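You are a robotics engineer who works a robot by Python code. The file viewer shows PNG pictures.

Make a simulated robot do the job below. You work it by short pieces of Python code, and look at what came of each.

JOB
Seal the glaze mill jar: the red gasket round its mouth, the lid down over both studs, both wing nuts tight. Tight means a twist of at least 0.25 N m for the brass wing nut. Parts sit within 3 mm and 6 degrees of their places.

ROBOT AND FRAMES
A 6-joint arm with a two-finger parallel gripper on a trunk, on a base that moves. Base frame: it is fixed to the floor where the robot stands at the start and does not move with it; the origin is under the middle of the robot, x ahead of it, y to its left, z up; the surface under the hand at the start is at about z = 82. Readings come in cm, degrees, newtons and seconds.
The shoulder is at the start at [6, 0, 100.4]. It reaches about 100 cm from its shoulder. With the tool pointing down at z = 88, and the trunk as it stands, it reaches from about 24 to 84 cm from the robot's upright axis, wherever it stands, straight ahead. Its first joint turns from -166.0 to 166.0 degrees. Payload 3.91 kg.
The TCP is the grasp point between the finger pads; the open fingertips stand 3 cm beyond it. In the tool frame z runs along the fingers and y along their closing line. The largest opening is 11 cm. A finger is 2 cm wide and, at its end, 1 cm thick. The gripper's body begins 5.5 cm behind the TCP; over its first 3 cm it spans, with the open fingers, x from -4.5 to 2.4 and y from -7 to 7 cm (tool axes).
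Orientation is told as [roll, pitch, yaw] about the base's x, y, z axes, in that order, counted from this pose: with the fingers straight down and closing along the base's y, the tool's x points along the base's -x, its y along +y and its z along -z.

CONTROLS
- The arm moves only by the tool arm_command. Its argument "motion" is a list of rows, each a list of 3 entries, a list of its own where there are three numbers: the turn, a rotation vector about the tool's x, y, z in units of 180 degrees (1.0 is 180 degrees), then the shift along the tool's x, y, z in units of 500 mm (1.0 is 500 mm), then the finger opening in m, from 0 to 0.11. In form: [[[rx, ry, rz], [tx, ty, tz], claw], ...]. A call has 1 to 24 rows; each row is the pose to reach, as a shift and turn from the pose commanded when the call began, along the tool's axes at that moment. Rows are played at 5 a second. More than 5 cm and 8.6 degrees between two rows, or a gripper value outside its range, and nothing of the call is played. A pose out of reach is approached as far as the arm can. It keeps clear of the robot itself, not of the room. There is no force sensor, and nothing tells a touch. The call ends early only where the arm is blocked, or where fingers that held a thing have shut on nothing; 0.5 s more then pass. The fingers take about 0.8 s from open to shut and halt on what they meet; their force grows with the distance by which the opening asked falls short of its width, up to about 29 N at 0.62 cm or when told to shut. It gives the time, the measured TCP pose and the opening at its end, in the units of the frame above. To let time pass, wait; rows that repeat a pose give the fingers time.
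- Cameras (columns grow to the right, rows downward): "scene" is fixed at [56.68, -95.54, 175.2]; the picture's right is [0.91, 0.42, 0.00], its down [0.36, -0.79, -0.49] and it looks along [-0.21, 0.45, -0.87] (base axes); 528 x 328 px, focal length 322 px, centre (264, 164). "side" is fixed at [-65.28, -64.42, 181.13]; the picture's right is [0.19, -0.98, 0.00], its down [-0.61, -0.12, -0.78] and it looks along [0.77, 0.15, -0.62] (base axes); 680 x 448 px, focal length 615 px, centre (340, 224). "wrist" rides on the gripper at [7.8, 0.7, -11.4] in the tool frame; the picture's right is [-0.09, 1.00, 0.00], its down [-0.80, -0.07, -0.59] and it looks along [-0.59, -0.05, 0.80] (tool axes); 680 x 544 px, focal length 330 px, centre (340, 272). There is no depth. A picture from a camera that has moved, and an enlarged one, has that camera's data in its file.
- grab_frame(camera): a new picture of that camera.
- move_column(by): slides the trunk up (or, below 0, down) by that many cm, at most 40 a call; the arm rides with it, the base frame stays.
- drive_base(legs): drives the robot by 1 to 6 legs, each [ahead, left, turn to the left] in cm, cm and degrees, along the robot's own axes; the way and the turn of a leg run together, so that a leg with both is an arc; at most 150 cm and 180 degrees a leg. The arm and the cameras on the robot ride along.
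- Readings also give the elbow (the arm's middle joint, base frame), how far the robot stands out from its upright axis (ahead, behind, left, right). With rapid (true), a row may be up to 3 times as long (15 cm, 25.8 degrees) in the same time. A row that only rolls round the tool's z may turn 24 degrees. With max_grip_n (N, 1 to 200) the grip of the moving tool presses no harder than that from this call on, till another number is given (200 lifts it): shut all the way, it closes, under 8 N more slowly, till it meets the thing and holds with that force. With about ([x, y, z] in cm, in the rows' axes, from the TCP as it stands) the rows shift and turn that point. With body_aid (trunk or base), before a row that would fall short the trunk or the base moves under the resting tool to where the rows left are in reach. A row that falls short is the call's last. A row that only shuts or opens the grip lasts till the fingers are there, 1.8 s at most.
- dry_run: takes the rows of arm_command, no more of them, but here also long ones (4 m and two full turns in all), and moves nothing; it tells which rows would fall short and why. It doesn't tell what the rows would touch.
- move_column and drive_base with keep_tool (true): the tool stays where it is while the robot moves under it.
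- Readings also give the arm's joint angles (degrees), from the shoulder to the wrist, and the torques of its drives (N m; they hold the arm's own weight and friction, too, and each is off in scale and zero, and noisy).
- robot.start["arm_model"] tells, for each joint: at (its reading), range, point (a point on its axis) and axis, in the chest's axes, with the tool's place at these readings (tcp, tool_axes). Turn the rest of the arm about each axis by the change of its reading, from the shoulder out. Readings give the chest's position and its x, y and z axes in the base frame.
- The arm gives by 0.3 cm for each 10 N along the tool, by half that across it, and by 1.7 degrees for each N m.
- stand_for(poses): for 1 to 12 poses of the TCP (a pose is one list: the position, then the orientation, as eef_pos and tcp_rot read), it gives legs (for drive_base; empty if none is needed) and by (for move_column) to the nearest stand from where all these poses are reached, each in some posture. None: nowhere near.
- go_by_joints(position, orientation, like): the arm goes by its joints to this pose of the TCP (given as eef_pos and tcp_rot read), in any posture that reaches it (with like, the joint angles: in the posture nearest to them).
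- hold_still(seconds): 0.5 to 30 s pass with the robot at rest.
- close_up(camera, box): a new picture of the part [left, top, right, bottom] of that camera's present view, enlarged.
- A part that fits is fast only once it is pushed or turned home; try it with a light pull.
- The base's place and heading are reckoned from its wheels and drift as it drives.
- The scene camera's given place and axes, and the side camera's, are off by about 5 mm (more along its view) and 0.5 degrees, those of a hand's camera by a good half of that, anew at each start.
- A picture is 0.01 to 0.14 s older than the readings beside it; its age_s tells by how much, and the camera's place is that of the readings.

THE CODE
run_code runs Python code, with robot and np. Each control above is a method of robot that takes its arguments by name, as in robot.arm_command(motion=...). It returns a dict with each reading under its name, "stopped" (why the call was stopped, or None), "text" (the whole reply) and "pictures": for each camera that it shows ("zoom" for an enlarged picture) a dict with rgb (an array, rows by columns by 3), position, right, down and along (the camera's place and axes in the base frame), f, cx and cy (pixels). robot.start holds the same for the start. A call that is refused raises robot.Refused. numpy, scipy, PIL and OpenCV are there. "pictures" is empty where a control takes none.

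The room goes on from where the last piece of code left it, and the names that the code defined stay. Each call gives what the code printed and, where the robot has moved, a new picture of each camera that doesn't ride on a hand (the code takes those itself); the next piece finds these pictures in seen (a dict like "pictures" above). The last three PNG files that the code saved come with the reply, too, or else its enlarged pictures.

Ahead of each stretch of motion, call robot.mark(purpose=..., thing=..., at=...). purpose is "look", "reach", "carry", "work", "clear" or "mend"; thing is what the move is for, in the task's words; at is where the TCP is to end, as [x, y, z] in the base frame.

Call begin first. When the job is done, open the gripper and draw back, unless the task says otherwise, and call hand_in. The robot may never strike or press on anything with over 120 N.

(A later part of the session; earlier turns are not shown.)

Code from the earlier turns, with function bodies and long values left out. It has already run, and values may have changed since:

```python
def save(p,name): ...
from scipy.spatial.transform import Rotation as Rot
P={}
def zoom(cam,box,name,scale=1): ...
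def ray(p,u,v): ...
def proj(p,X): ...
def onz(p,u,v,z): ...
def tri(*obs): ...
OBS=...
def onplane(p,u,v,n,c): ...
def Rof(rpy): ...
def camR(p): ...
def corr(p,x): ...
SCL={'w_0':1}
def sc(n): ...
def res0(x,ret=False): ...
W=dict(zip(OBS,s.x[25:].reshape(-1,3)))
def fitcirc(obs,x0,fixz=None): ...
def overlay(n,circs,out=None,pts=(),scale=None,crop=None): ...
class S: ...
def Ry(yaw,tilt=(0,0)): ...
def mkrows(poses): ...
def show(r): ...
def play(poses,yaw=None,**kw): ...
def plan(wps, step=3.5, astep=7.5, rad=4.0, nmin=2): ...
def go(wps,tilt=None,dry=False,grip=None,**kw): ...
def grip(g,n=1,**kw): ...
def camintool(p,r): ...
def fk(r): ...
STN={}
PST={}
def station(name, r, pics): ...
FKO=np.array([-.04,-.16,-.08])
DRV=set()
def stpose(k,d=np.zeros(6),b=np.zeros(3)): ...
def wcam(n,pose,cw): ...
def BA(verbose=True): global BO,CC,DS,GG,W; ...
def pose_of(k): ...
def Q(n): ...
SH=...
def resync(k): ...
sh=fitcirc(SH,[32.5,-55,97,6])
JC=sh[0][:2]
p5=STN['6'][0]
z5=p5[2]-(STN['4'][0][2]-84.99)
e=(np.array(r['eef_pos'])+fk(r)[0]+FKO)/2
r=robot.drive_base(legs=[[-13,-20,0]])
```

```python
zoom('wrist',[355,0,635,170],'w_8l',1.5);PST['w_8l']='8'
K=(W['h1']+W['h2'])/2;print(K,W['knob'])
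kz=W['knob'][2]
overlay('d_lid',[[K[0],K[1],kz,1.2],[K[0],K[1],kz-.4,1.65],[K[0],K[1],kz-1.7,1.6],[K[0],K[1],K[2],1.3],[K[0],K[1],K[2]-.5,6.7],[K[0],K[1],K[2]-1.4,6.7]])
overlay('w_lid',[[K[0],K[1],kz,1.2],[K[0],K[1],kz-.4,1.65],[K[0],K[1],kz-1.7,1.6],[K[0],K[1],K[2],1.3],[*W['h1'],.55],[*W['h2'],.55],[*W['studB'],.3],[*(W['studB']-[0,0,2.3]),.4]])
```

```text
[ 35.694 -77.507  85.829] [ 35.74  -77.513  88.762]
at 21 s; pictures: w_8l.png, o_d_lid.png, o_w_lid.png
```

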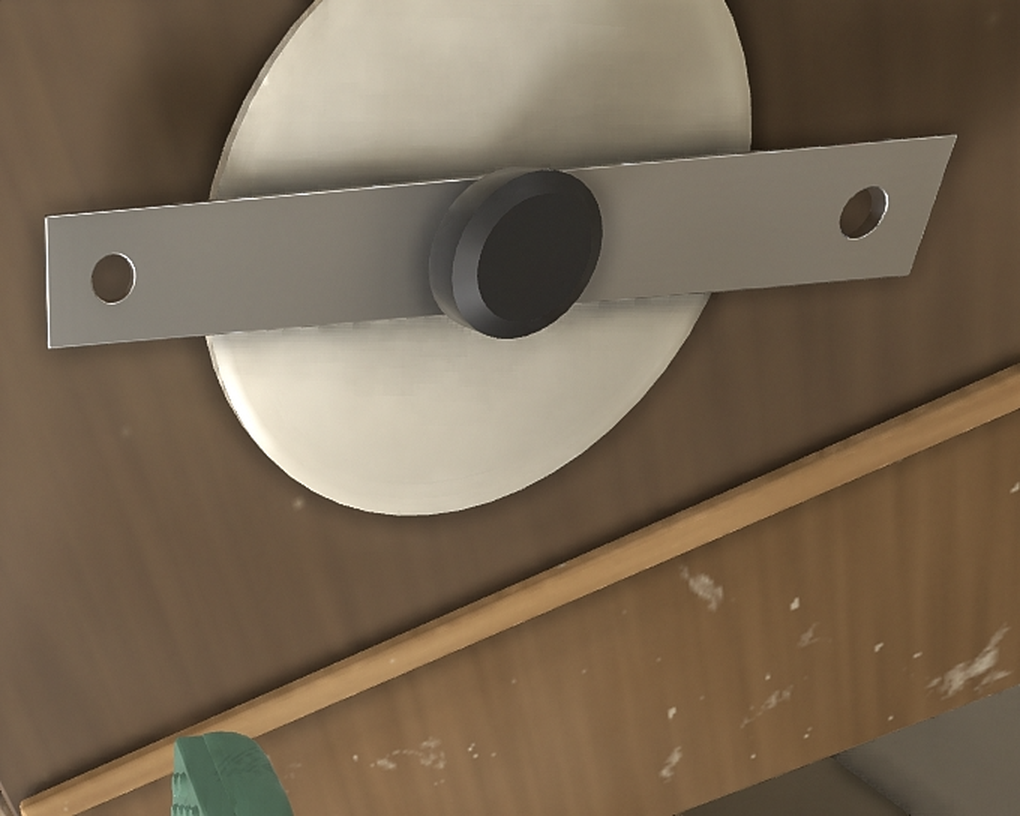

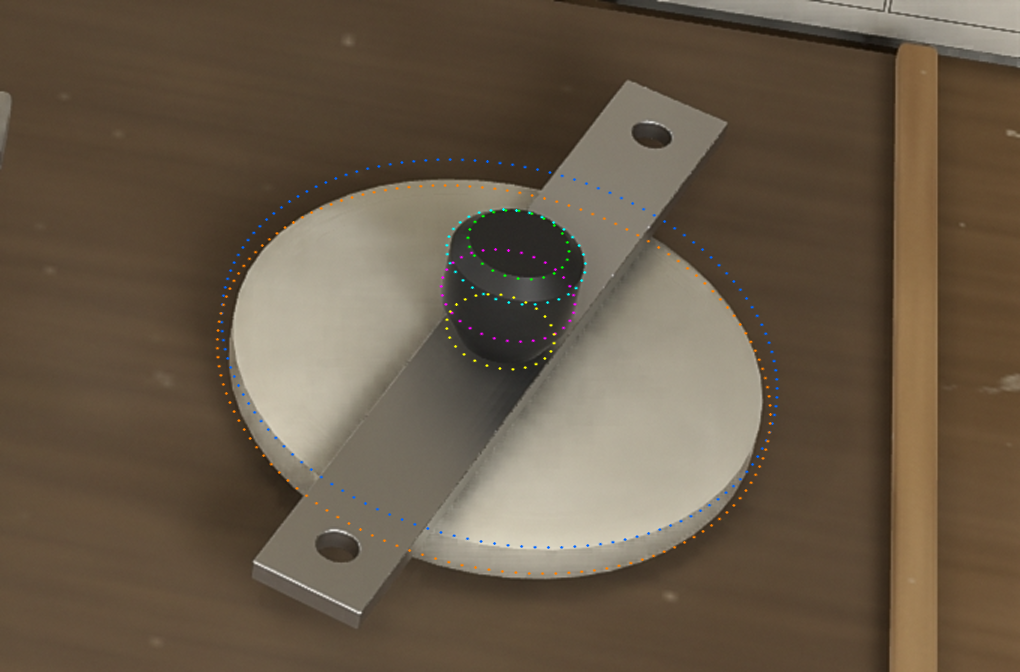

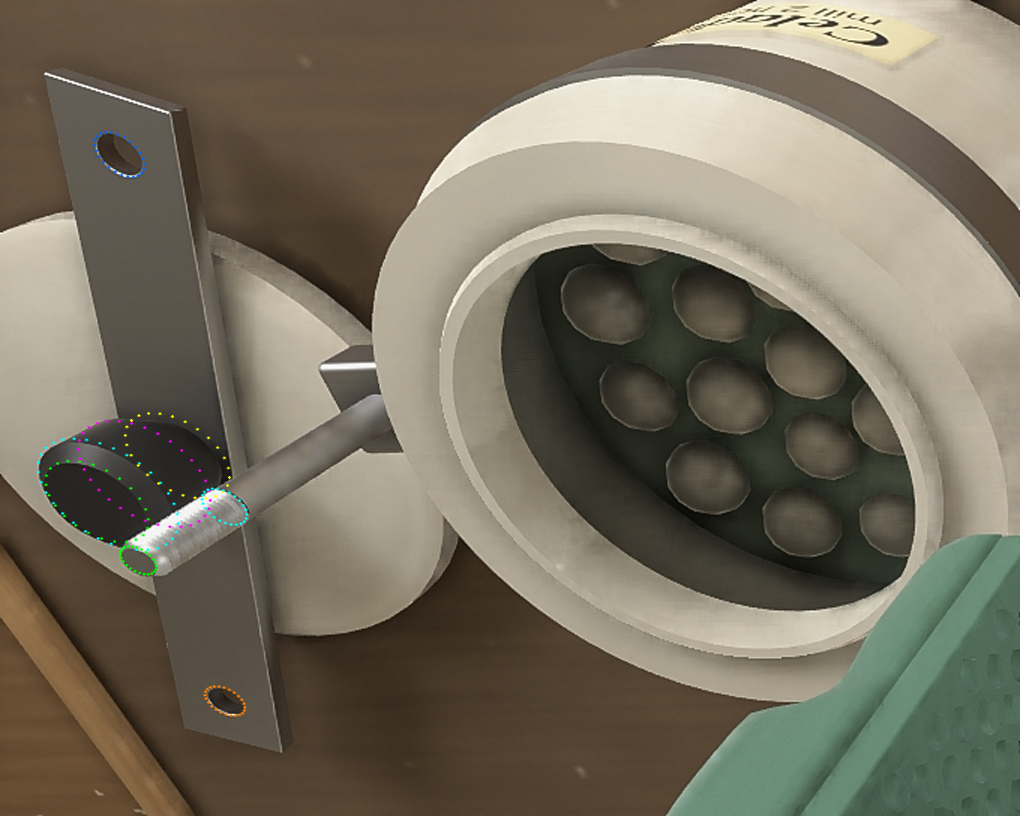

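```python
for k,uv in dict(h1=(113.5,278.5),h2=(863.5,212.5),c1=(45,216),c2=(48.5,348.5),c3=(957,135),c4=(909,275),sp7=(298,503),knob=(533,255.5)).items():OBS[k].append(('w_8l',*uv))
OBS['sp1']+=[('w_4g',626.5,332),('w_5g',615.5,295.5)];OBS['sp2']+=[('w_4g',628,594),('w_5g',617.5,540.5)];OBS['sp9']+=[('w_4g',571,461),('w_5g',565,419)]
OBS['n1']+=[('w_4g',59.5,500.5),('w_5g',104.5,452)];OBS['sp3']+=[('w_5g',1000,31)]
BA()
def toR(X):
    # bench coordinates -> the robot's reckoned frame after the drive
    M=Rot.from_euler('z',BO[2],degrees=True).as_matrix();o=np.array([32.5,-55,0]);return o+M.T@(np.array(X,float)-o-[BO[0],BO[1],0])
K=toR((W['h1']+W['h2'])/2);d=toR(W['h2'])-toR(W['h1']);yl=np.degrees(np.arctan2(d[1],d[0]))-90;print(K,yl)
```

```text
studA [ 33.002 -46.351 101.206]
     w_jar (826, 557) [0.5 2.9]
studB [ 32.09  -63.943 101.218]
     s_jar (373, 381) [ 0.1 -1.8]
h1 [ 27.796 -73.882  85.76 ]
h2 [ 43.726 -81.26   85.827]
knob [ 35.803 -77.551  88.712]
c1 [ 26.93  -71.946  85.716]
c2 [ 25.78  -74.456  85.758]
c3 [ 45.776 -80.723  85.746]
c4 [ 44.573 -83.187  85.802]
n1 [ 25.444 -33.445  84.331]
n2 [ 49.965 -42.917  84.35 ]
sp1 [ 37.286 -31.554  84.307]
sp2 [ 36.985 -37.534  84.32 ]
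sp3 [ 44.542 -28.2    83.14 ]
sp4 [ 25.087 -61.459  83.068]
sp5 [ 49.935 -52.747  83.113]
sp6 [ 49.025 -73.817  83.141]
sp7 [ 30.277 -82.003  83.106]
sp8 [ 27.581 -34.273  83.049]
sp9 [ 36.022 -34.659  83.099]
{'s': array([ 0.058, -0.129, -1.268, -0.37 ,  0.06 , -0.611]), 'd': array([ 0.098, -0.013, -0.035,  0.137,  0.034, -0.126]), 'w': array([ 0.347, -0.114,  0.667,  0.11 ,  0.203, -0.011])} [ 0.972  0.069  2.995  2.32  -6.381  4.589  2.526] base [-0.036 -0.062 -0.192] sd w [0.019 0.048 0.074 0.095 0.073 0.069] cost 19.248896724880396
0 [-0.006  0.034 -0.007  0.058  0.046 -0.019]
1 [ 0.004 -0.011 -0.018  0.023 -0.005  0.005]
2 [ 0.019 -0.012  0.002 -0.003 -0.005  0.005]
3 [ 0.032 -0.017  0.011 -0.001 -0.038  0.018]
4 [-0.012  0.023 -0.015  0.005  0.003 -0.001]
5 [-0.04  -0.012  0.022 -0.007  0.013 -0.001]
6 [ 0. -0. -0.  0.  0. -0.]
7 [ 0. -0. -0. -0.  0.  0.]
8 [-0.    -0.     0.003  0.006  0.001 -0.001]
[ 35.872 -77.497  85.794] -114.65784272676683
at 21 s; pictures: none, as the robot has not moved
```

```python
S.p=np.array([21.99,-75.22,108.42]);S.yaw=-114.4;S.R=Ry(S.yaw)
robot.mark(purpose='reach',thing='lid',at=[K[0],K[1],89.15])
r=go([[K[0],K[1],97,yl,5.2],[K[0],K[1],91.3,yl,5.2]],rad=5)
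zoom('wrist',[90,40,590,360],'w_9',1.5);print(station('9',r,['w_9','d_9','s_9']));DRV.add('9')
overlay('w_9',[[*W['h1'],.53],[*W['h2'],.53],[*W['knob'],1.2]],pts=[W[k] for k in W])
```

```text
t 24.1 pos [35.83, -77.49, 91.29] rot [0.0, -0.4, -114.2] gap 5.4 stopped None
   cmd [ 35.872 -77.497  91.3  ] -114.66 q [48.5, 64.8, 0.0, 35.2, -0.3, 79.7, 66.1] tq [0.68, -31.24, -0.36, -7.52, -0.85, -0.08, 0.03]
[array([ 35.83, -77.49,  91.29]), array([ 35.878, -77.688,  91.425]), array([ 35.818, -77.679,  91.3  ])]
at 24 s; pictures: scene, side, w_9.png, o_w_9.png
```

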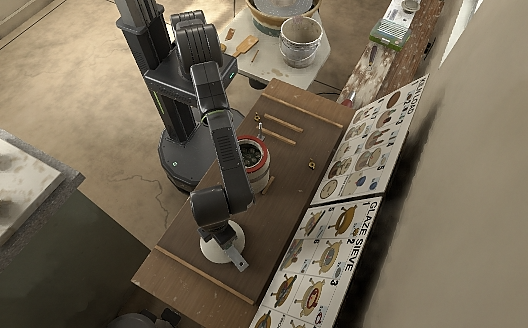

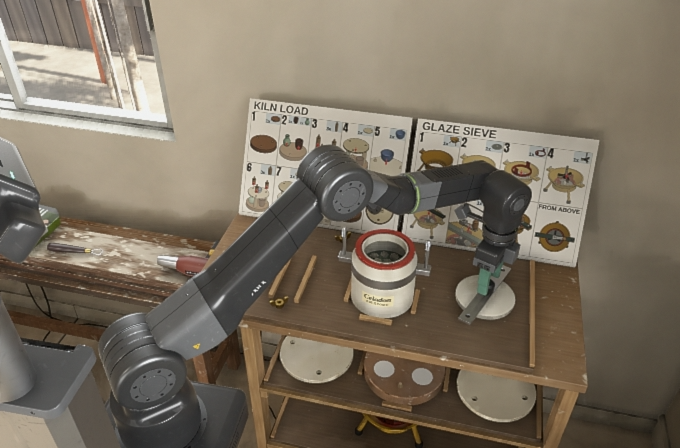

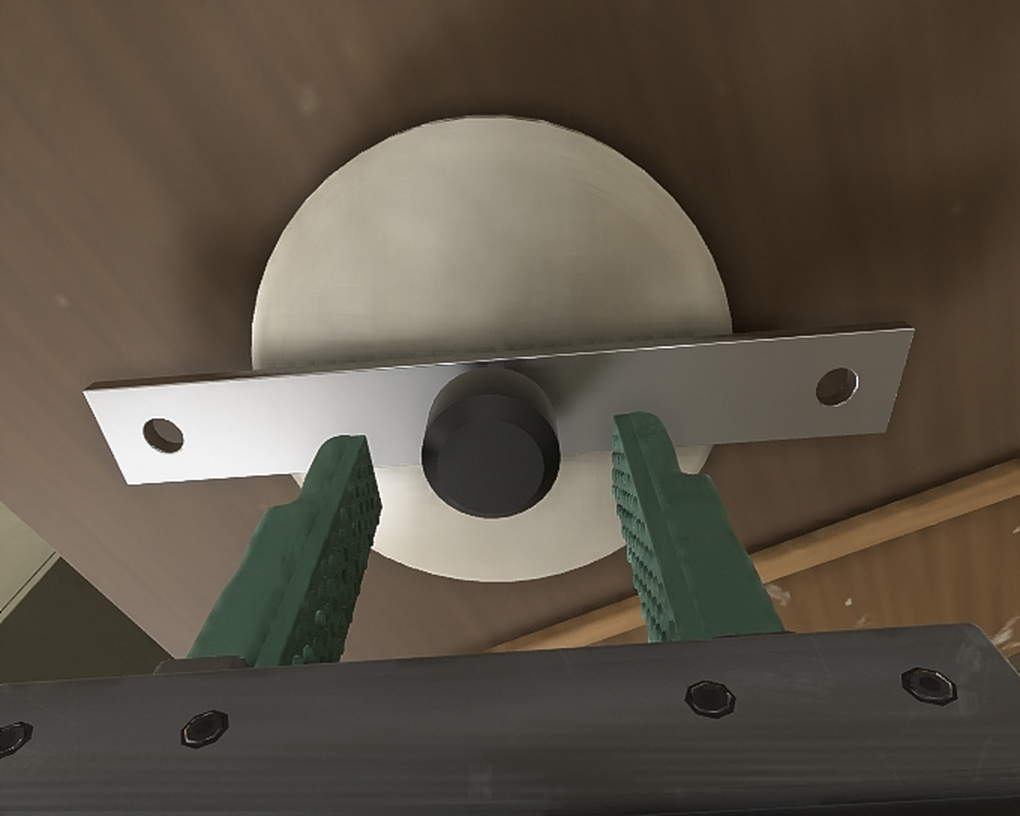

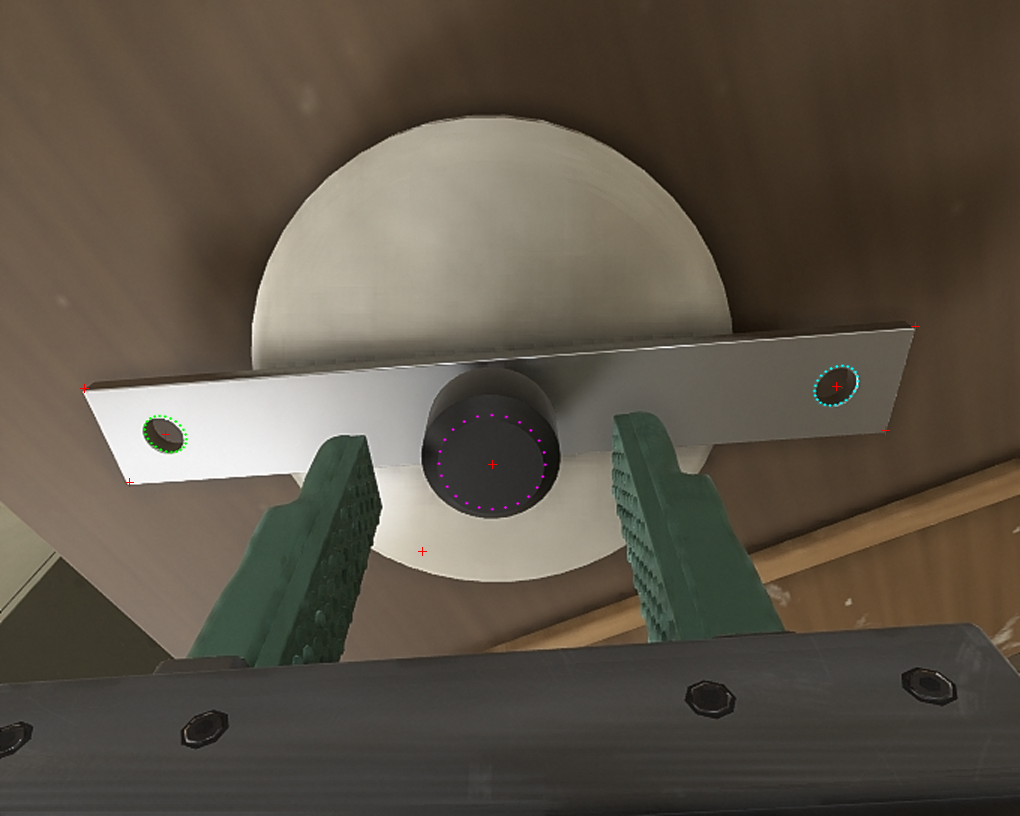

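```python
for k,uv in dict(h1=(163.5,436),h2=(837.5,387),c1=(82.5,390),c2=(128,484.5),c3=(915,327.5),c4=(886.5,432),knob=(491.5,466)).items():OBS[k].append(('w_9',*uv))
r=go([[K[0]+.02,K[1]+.07,89.15,yl-.2,4.2]],step=1.5)
r=grip(0)
zoom('wrist',[90,40,590,360],'w_10',1.5);print(station('10',r,['w_10']));DRV.add('10')
overlay('w_10',[[*W['h1'],.53],[*W['h2'],.53],[*W['knob'],1.2]],pts=[W[k] for k in W])
```

```text
t 25.2 pos [35.88, -77.62, 89.3] rot [-0.2, -0.2, -114.8] gap 4.33 stopped None
   cmd [ 35.892 -77.427  89.15 ] -114.86 q [48.5, 66.1, 0.0, 36.3, -0.3, 77.6, 66.7] tq [1.28, -31.13, -0.46, -7.41, -0.92, -0.1, -0.01]
t 26.6 pos [35.69, -77.52, 89.33] rot [-0.1, 0.2, -114.7] gap 3.17 stopped None
   cmd [ 35.892 -77.427  89.15 ] -114.86 q [48.6, 66.1, 0.0, 36.1, 0.0, 77.8, 66.5] tq [-0.24, -30.73, -0.46, -7.12, -0.83, -0.28, 0.12]
[array([ 35.69, -77.52,  89.33]), array([ 35.785, -77.655,  89.241]), array([ 35.819, -77.542,  89.182])]
at 27 s; pictures: scene, side, w_10.png, o_w_10.png
```

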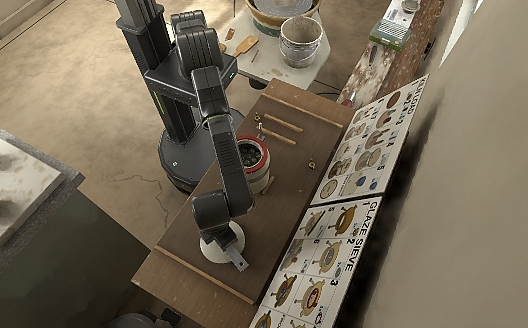

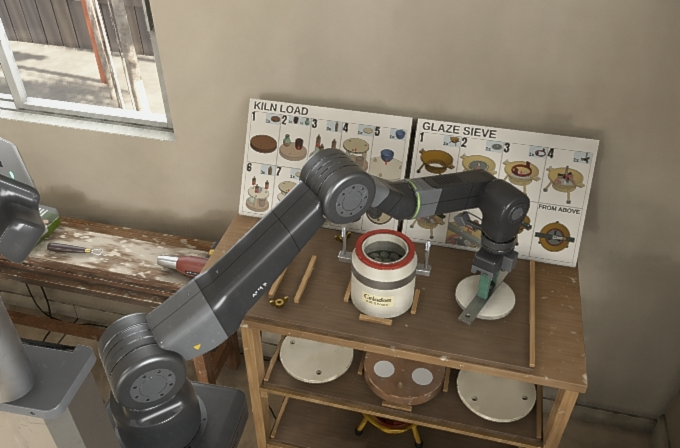

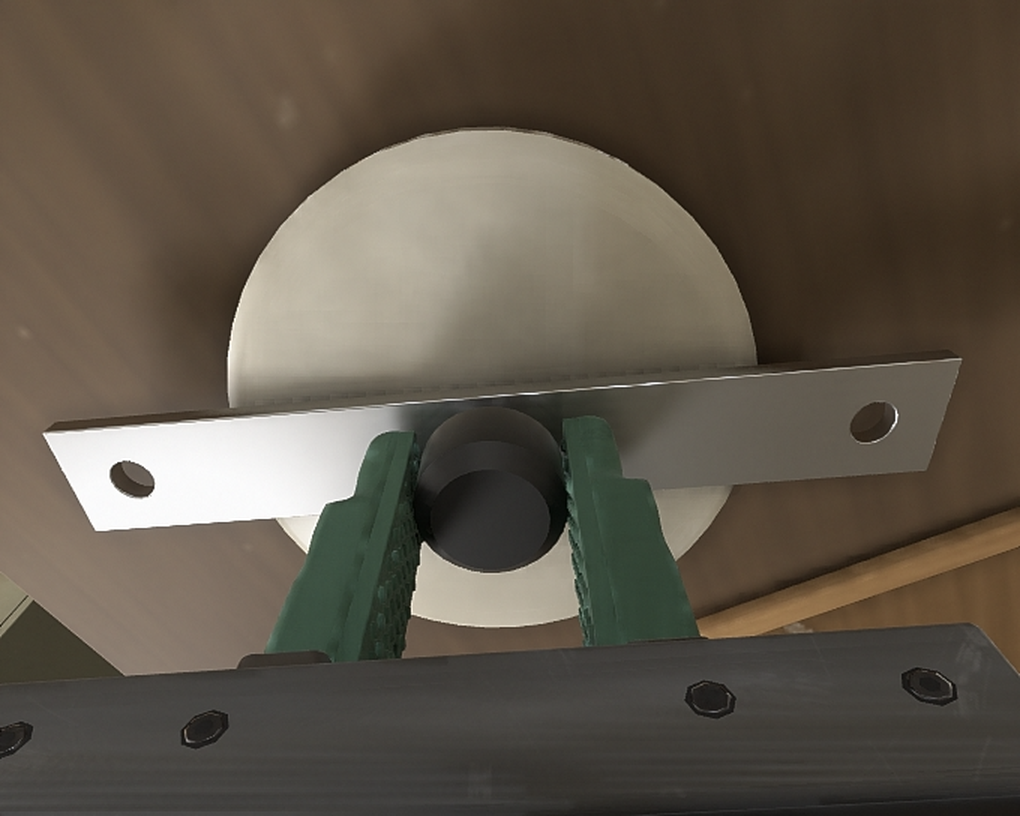

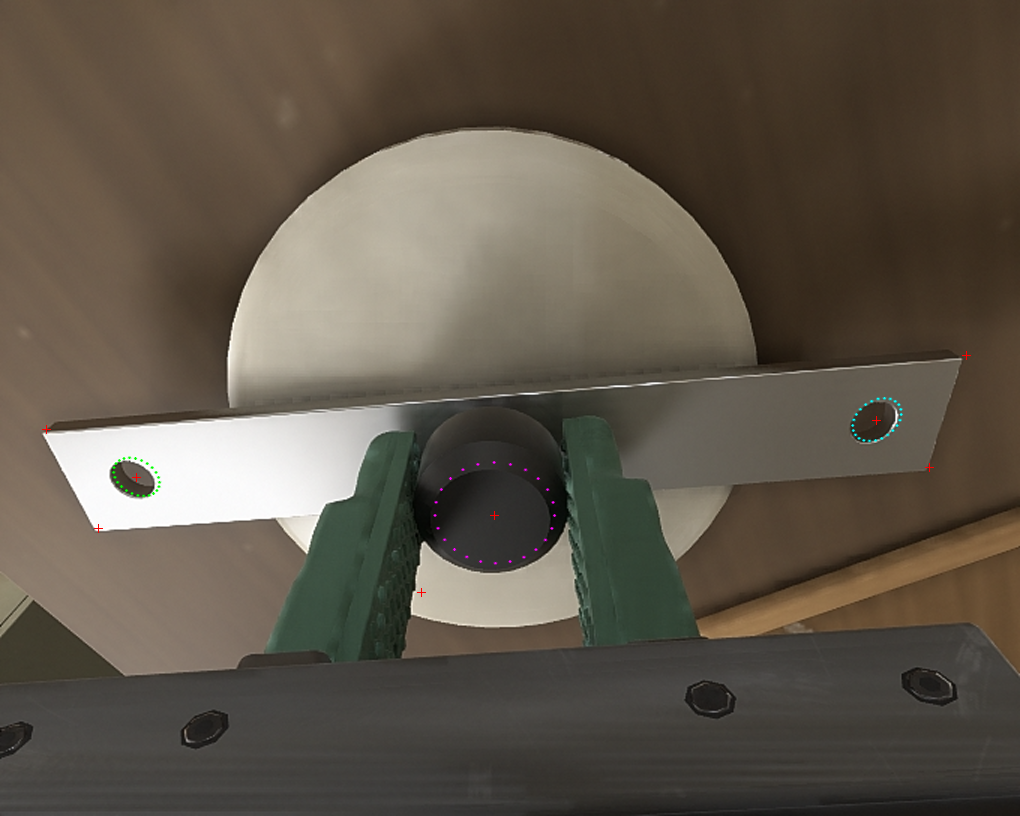

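```python
BA(False)
A=toR(W['studA']);B=toR(W['studB']);J=(A+B)/2;yj=np.degrees(np.arctan2(*(A-B)[[1,0]]))-90;print(A,B,J,yj,np.linalg.norm(A-B),np.linalg.norm(W['h1']-W['h2']))
wp=[[K[0],K[1],91.5,yl,0],[35,-76,110.5,-62,0],[J[0],J[1],110.5,yj,0],[J[0],J[1],106.6,yj,0]]
T=plan(wp,rad=5,step=3.2);print(T)
dr=robot.dry_run(motion=mkrows([(x[:3],Ry(x[3]),x[4]) for x in T]));print(dr['text'])
```

```text
{'s': array([ 0.063, -0.213, -1.184, -0.404,  0.058, -0.605]), 'd': array([ 0.078, -0.076,  0.078,  0.112,  0.036, -0.154]), 'w': array([ 0.347, -0.116,  0.68 ,  0.115,  0.201, -0.013])} [ 0.971  0.066  2.997  2.319 -6.374  4.584  2.523] base [-0.025 -0.03  -0.2  ] sd w [0.018 0.047 0.072 0.088 0.072 0.066] cost 20.317840526998733
0 [-0.005  0.042 -0.007  0.043  0.044 -0.015]
1 [ 0.004 -0.013 -0.015  0.019 -0.002  0.004]
2 [ 0.019 -0.014  0.005 -0.006 -0.006  0.004]
3 [ 0.032 -0.016  0.015 -0.008 -0.04   0.017]
4 [-0.013  0.022 -0.012  0.004  0.004 -0.001]
5 [-0.041 -0.013  0.025 -0.008  0.014  0.001]
6 [ 0. -0. -0. -0.  0. -0.]
7 [-0. -0. -0.  0. -0. -0.]
8 [-0.    -0.001  0.01  -0.    -0.009  0.008]
9 [ 0.     0.001 -0.026 -0.002 -0.007 -0.011]
10 [ 0.  0. -0. -0. -0.  0.]
[ 32.994 -46.306 101.218] [ 32.144 -63.883 101.241] [ 32.569 -55.094 101.23 ] -2.769944637618039 17.597874260912835 17.548776328862534
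[[  35.884  -77.454   90.031 -114.783    0.   ]
 [  35.828  -77.406   92.17  -111.853    0.   ]
 [  35.704  -77.209   95.131 -104.529    0.   ]
 [  35.582  -77.      97.817  -97.15     0.   ]
 [  35.46   -76.79   100.48   -89.771    0.   ]
 [  35.338  -76.58   103.142  -82.392    0.   ]
 [  35.215  -76.363  105.797  -75.013    0.   ]
 [  35.063  -75.76   108.022  -67.633    0.   ]
 [  34.863  -74.515  109.534  -60.254    0.   ]
 [  34.615  -72.638  110.343  -52.875    0.   ]
 [  34.323  -70.175  110.5    -45.496    0.   ]
 [  34.02   -67.57   110.5    -38.117    0.   ]
 [  33.717  -64.966  110.5    -30.738    0.   ]
 [  33.414  -62.361  110.5    -23.359    0.   ]
 [  33.111  -59.757  110.497  -15.979    0.   ]
 [  32.808  -57.152  110.251   -8.6      0.   ]
 [  32.575  -55.142  108.905   -2.905    0.   ]
 [  32.569  -55.094  107.23    -2.77     0.   ]
 [  32.569  -55.094  106.6     -2.77     0.   ]]
every row is in reach
at 27 s; pictures: scene, side
```

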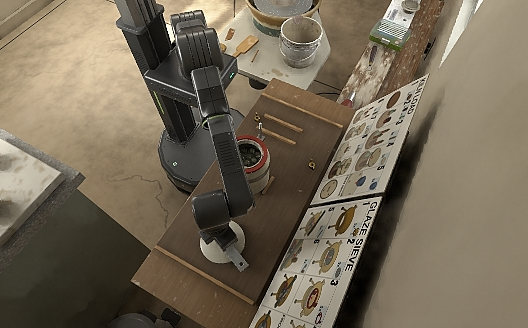

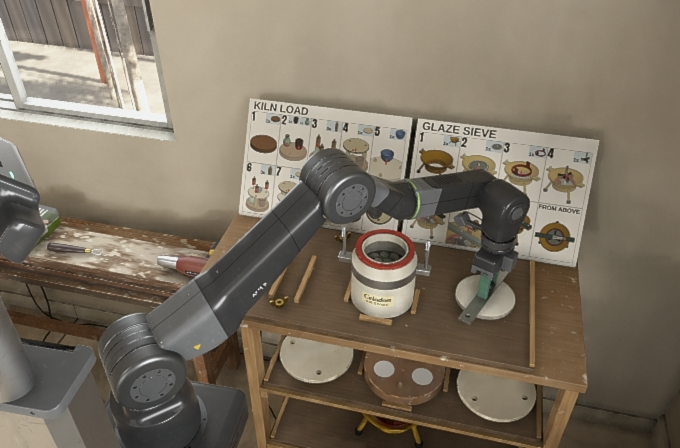

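```python
robot.mark(purpose='carry',thing='lid',at=[J[0],J[1],102.6])
r=go(wp,rad=5,step=3.2)
zoom('wrist',[90,40,590,360],'w_11',1.5);print(station('11',r,['w_11','d_11','s_11','w_11a','w_11b']));DRV.add('11')
overlay('w_11',[[*W['studA'],.28],[*W['studB'],.28]],pts=[W[k] for k in W])
zoom('side',[328,195,442,275],'d_11',1.5);zoom('scene',[195,105,305,195],'s_11',2)
```

```text
t 30.9 pos [32.43, -55.05, 106.66] rot [-0.1, 0.1, -2.6] gap 3.17 stopped None
   cmd [ 32.569 -55.094 106.6  ] -2.77 q [34.9, 31.5, 0.0, 70.6, -0.2, 77.8, -31.9] tq [0.94, -23.86, -0.34, -9.69, -1.35, 0.04, 0.05]
[array([ 32.43, -55.05, 106.66]), array([ 32.429, -55.14 , 106.808]), array([ 32.55 , -55.126, 106.579])]
at 31 s; pictures: scene, side, o_w_11.png, d_11.png, s_11.png
```

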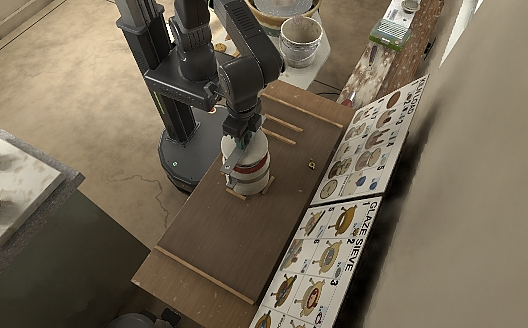

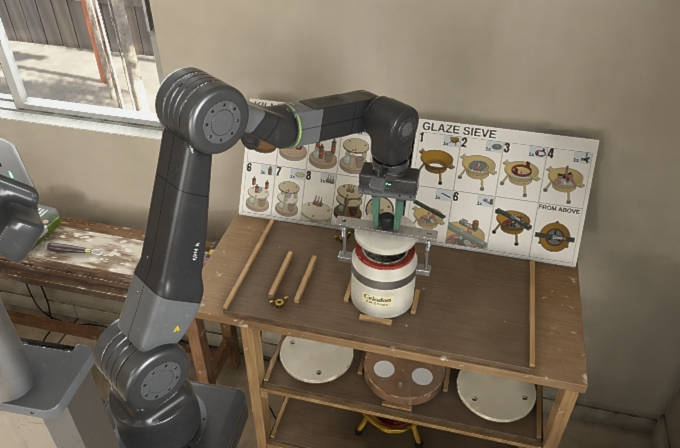

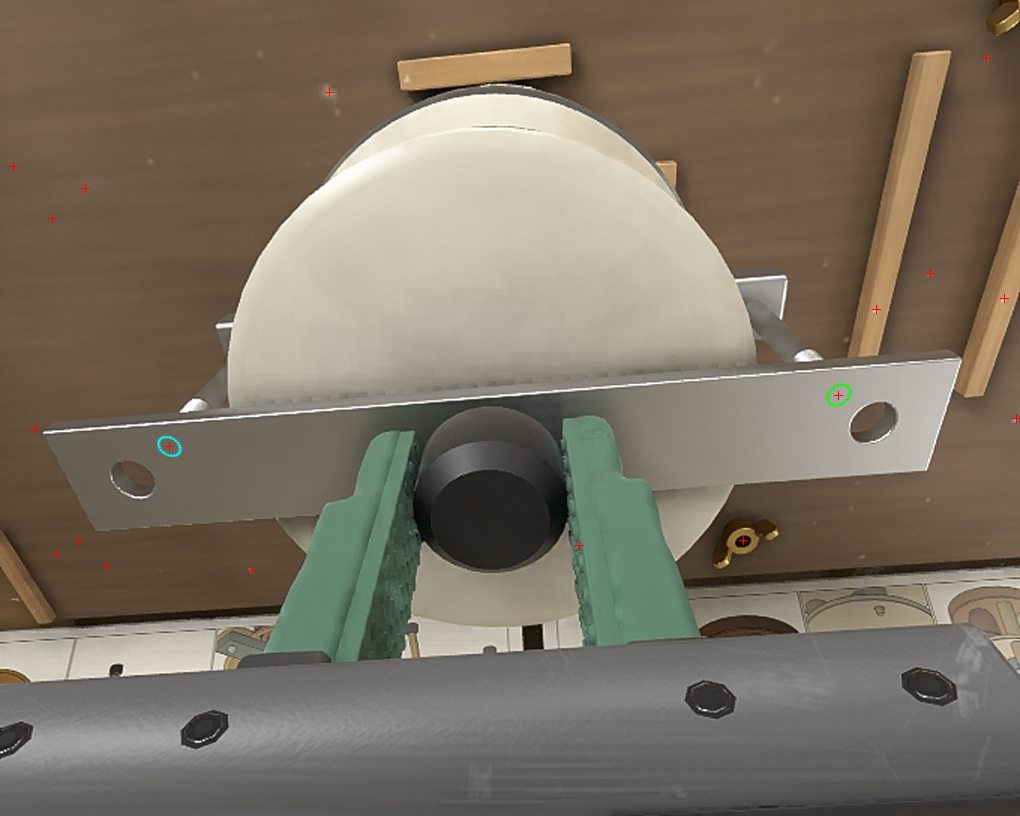

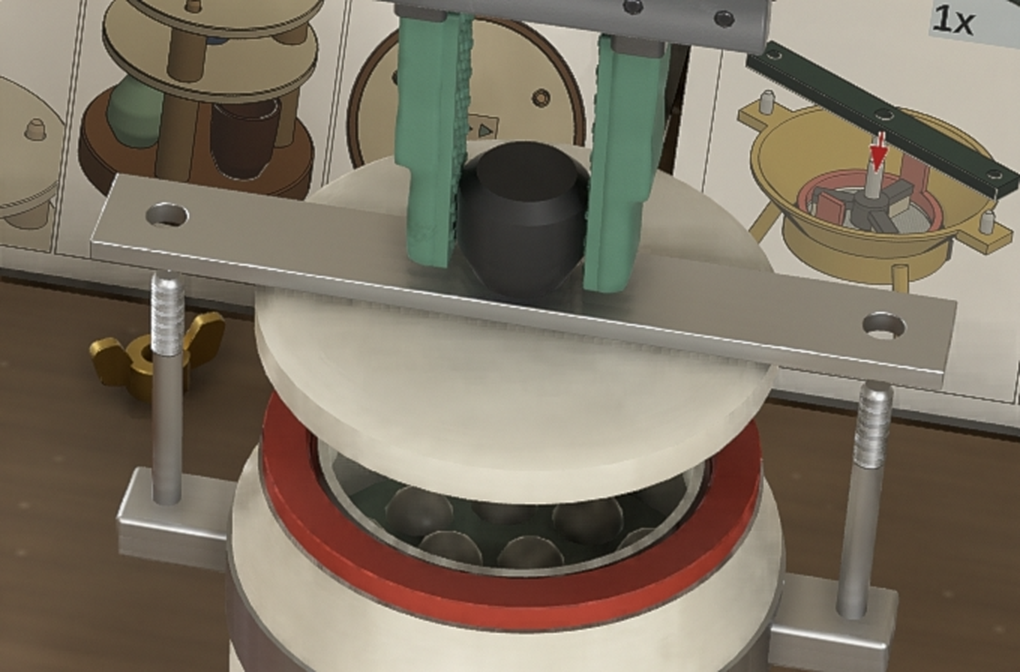

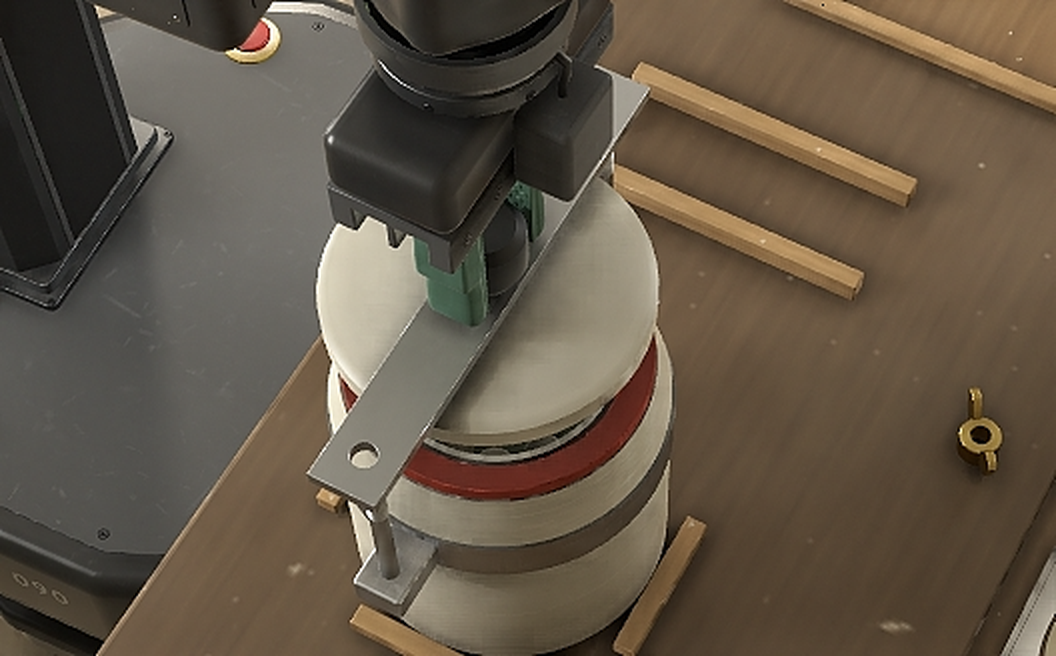

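```python
OBS['hA11']=[('w_11',873.5,422),('d_11',167.5,215)];OBS['hB11']=[('w_11',132,479),('d_11',884,324.5),('s_11',364.5,455)]
OBS['e1']=[('w_11',962,358.5),('d_11',91,240)];OBS['e2']=[('w_11',928,469.5),('d_11',117,173),('s_11',650,86)]
OBS['e3']=[('w_11',43,433),('d_11',944,373),('s_11',307,474)];OBS['e4']=[('w_11',95,531),('d_11',957,301),('s_11',374,508)]
OBS['sp4'].append(('w_11',329,92));OBS['n2'].append(('w_11',743,541))
BA(False)
for k in('hA11','hB11','e1','e2','e3','e4'):print(k,W[k])
print('A err',W['hA11']-W['studA'],'B err',W['hB11']-W['studB'])
zoom('wrist',[430,130,543,240],'w_11a',1.5);zoom('wrist',[130,150,243,260],'w_11b',1.5)
for n,k in(('w_11a','studA'),('w_11b','studB')):overlay(n,[[*(W[k]-[0,0,2.4]),.4],[*(W[k]-[0,0,7.0]),.37],[*W[k][:2],W['hB11'][2],.53]])
```

```text
{'s': array([ 0.034, -0.226, -1.153, -0.41 ,  0.074, -0.611]), 'd': array([ 0.092, -0.105,  0.101,  0.1  ,  0.029, -0.159]), 'w': array([ 0.346, -0.118,  0.688,  0.111,  0.204, -0.009])} [ 0.971  0.063  2.997  2.317 -6.369  4.583  2.522] base [-0.037 -0.012 -0.17 ] sd w [0.018 0.047 0.07  0.082 0.068 0.061] cost 21.794967129151807
0 [-0.005  0.041 -0.001  0.04   0.051 -0.014]
1 [ 0.004 -0.013 -0.012  0.017  0.001  0.003]
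2 [ 0.019 -0.016  0.006 -0.007 -0.006  0.003]
3 [ 0.032 -0.017  0.019 -0.012 -0.038  0.015]
4 [-0.013  0.023 -0.011  0.005  0.005 -0.001]
5 [-0.041 -0.011  0.026 -0.007  0.014  0.002]
6 [ 0. -0. -0. -0. -0. -0.]
7 [-0. -0.  0.  0. -0. -0.]
8 [ 0.002 -0.004  0.01  -0.005 -0.012 -0.003]
9 [-0.002 -0.006 -0.019 -0.005 -0.008 -0.017]
10 [-0.  0.  0. -0. -0. -0.]
11 [-0.     0.01  -0.021  0.006 -0.009  0.017]
hA11 [ 32.755 -46.362 103.245]
hB11 [ 31.942 -63.897 103.228]
e1 [ 31.497 -44.707 103.187]
e2 [ 34.233 -44.807 103.197]
e3 [ 30.502 -65.42  103.172]
e4 [ 33.254 -65.56  103.186]
A err [-0.245 -0.026  2.024] B err [-0.146  0.009  1.983]
at 31 s; pictures: w_11b.png, o_w_11a.png, o_w_11b.png
```

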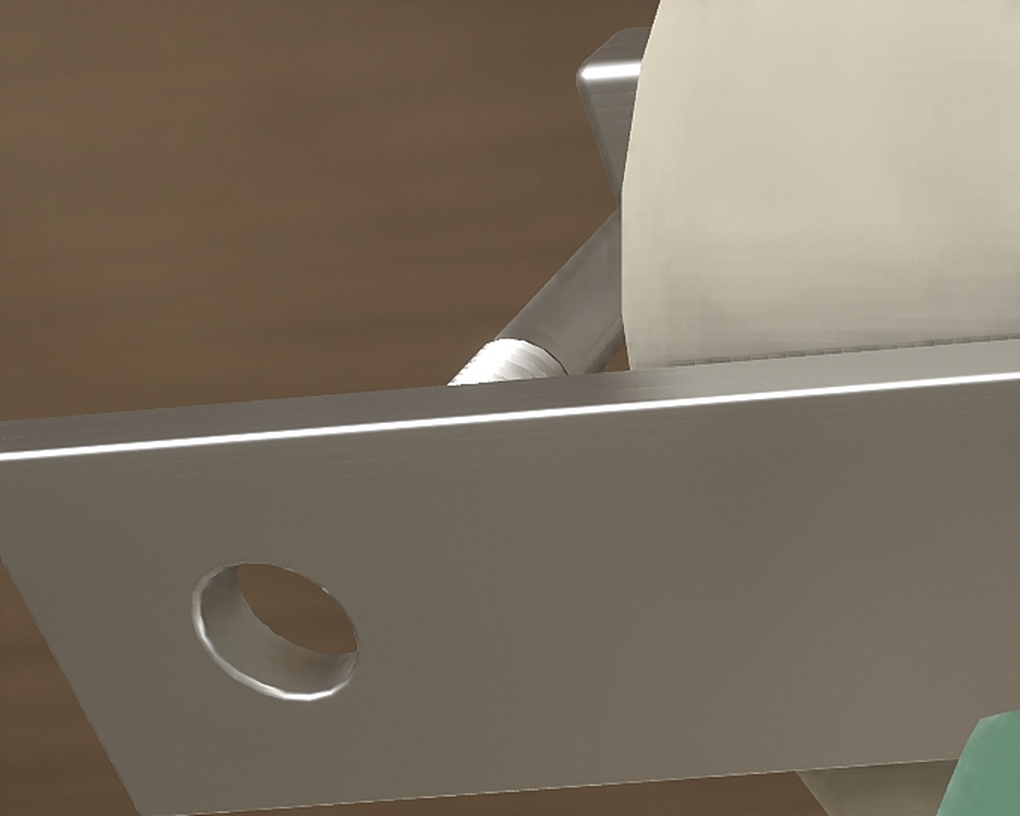

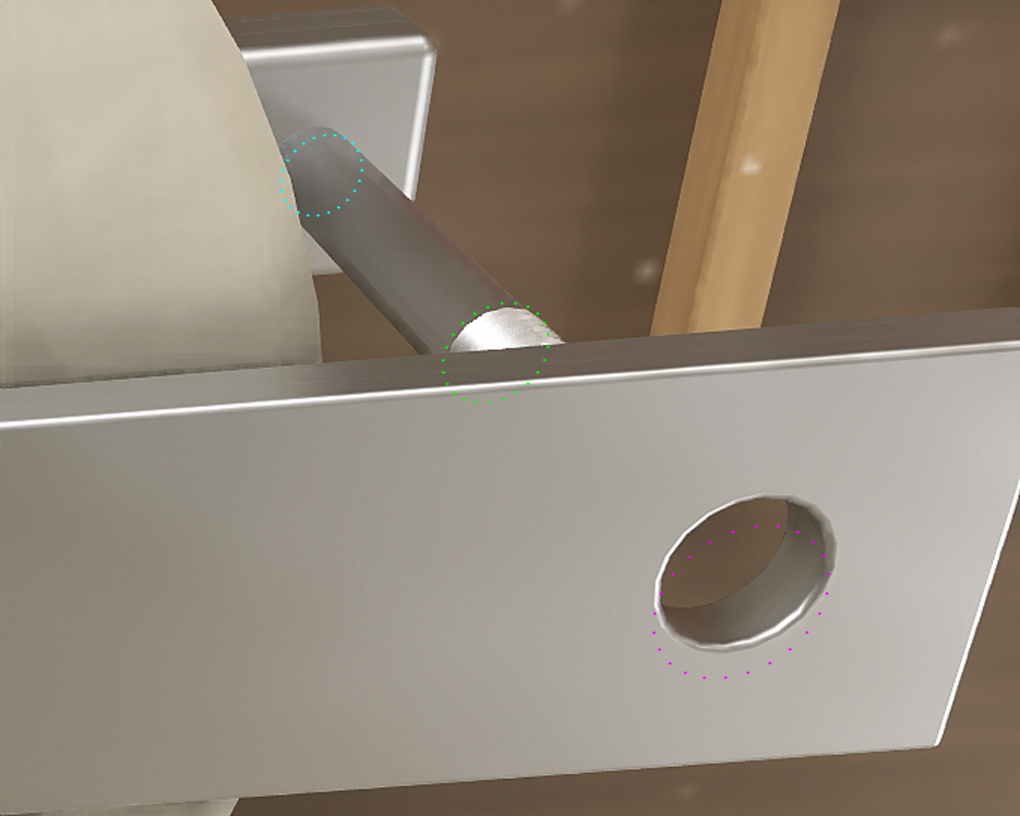

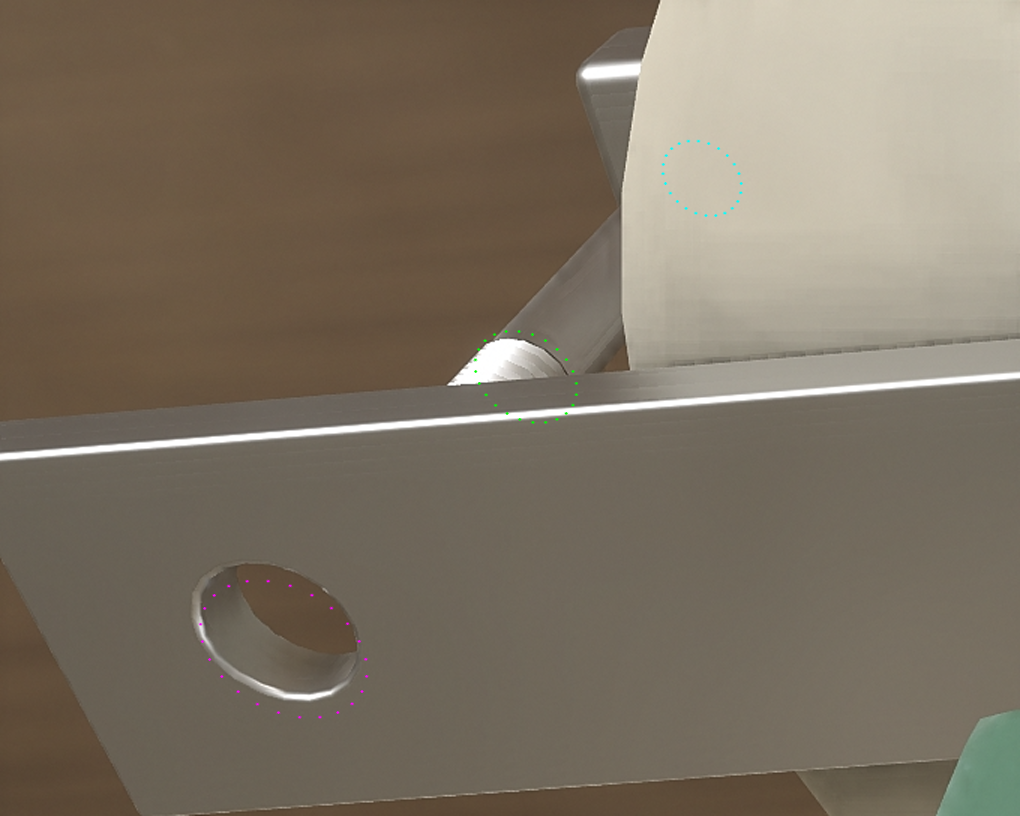

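```python
def intool(k,X):
    p,R,_=pose_of(k);return R.T@(np.array(X)-p)
def fromtool(k,x):
    p,R,_=pose_of(k);return p+R@np.array(x)
hAt,hBt=intool('11',W['hA11']),intool('11',W['hB11']);print(hAt,hBt)
x,y=S.p[0]+.19,S.p[1]+.01;yw=S.yaw-.32
r=go([[x,y,105.4,yw,0]],step=1)
print(station('12',r,['d_12','s_12']));DRV.add('12')
zoom('wrist',[430,130,543,240],'w_12a',1.5);zoom('wrist',[130,150,243,260],'w_12b',1.5);station('12',r,['w_12a','w_12b'])
print(fromtool('12',hAt)-W['studA'],fromtool('12',hBt)-W['studB'])
zoom('scene',[195,105,305,195],'s_12',2)
for n,k in(('w_12a','studA'),('w_12b','studB'),('s_12','studB')):overlay(n,[[*(W[k]-[0,0,2.3]),.4],[*(W[k]-[0,0,7.05]),.37],[*W[k][:2],fromtool('12',hBt)[2],.53]])
```

```text
[0.087 8.76  3.391] [ 0.068 -8.794  3.458]
t 32.5 pos [32.63, -55.0, 105.41] rot [-0.1, 0.1, -2.6] gap 3.17 stopped None
   cmd [ 32.759 -55.084 105.4  ] -3.09 q [34.9, 32.2, 0.0, 71.7, -0.2, 76.1, -31.8] tq [0.58, -23.29, -0.28, -9.37, -1.36, -0.08, 0.06]
[array([ 32.63, -55.  , 105.41]), array([ 32.464, -55.174, 105.516])]
[-0.162 -0.009  0.778] [-0.091  0.026  0.725]
at 33 s; pictures: scene, side, o_w_12a.png, o_w_12b.png, o_s_12.png
```

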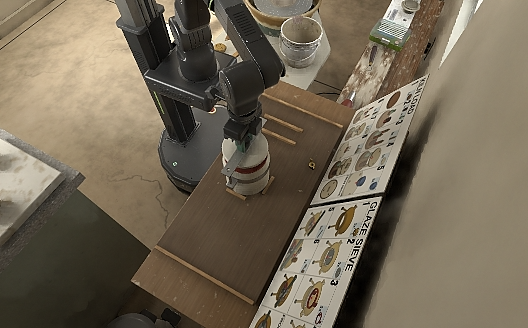

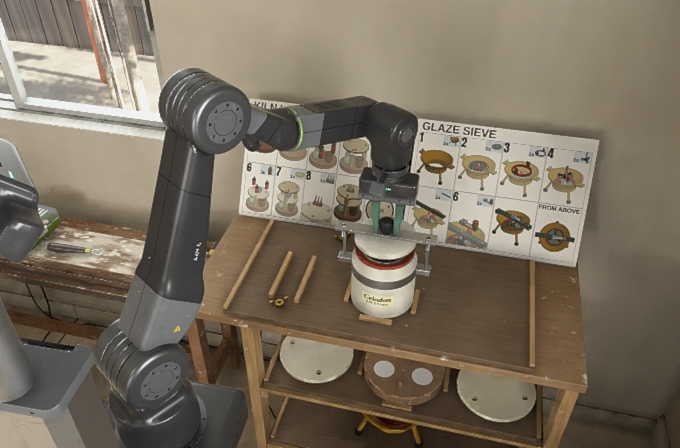

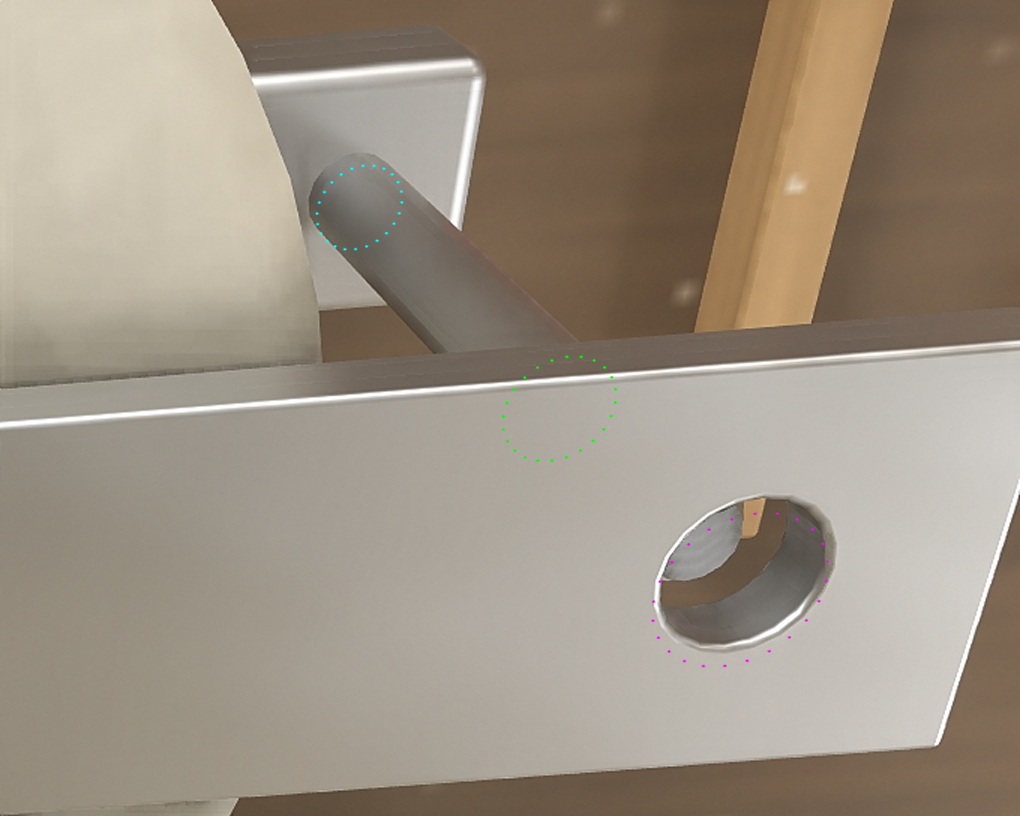

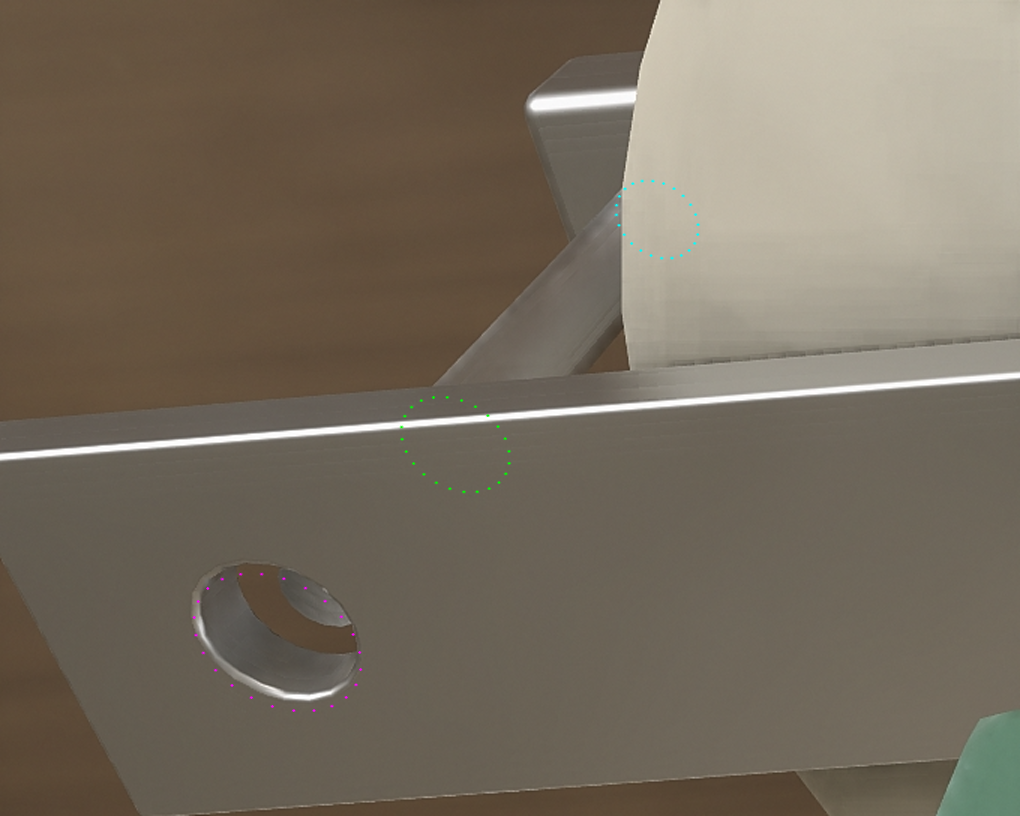

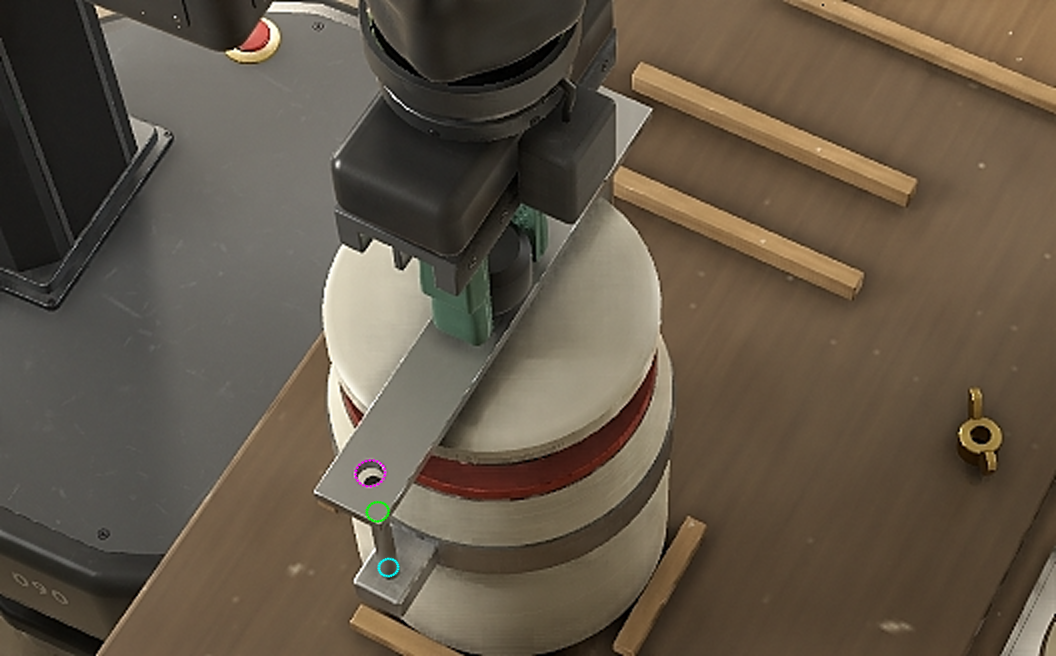

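```python
x+=.09;yw-=.15
r=go([[x,y,105.25,yw,0],[x,y,104.3,yw,0]],step=.6,rad=.1)
zoom('wrist',[430,130,543,240],'w_13a',1.5);zoom('wrist',[130,150,243,260],'w_13b',1.5);station('13',r,['w_13a','w_13b']);DRV.add('13')
print(fromtool('13',hAt)-W['studA'],fromtool('13',hBt)-W['studB'])
zoom('side',[328,205,442,285],'d_13',1.5)
```

```text
t 33.8 pos [32.67, -55.14, 104.3] rot [-0.1, 0.2, -3.1] gap 3.17 stopped None
   cmd [ 32.849 -55.084 104.3  ] -3.24 q [34.9, 32.9, 0.0, 72.4, -0.2, 74.8, -31.3] tq [0.63, -23.12, -0.31, -9.77, -1.35, 0.07, 0.07]
[ 0.001 -0.112 -0.332] [-0.087 -0.068 -0.395]
at 34 s; pictures: scene, side, w_13a.png, w_13b.png, d_13.png
```

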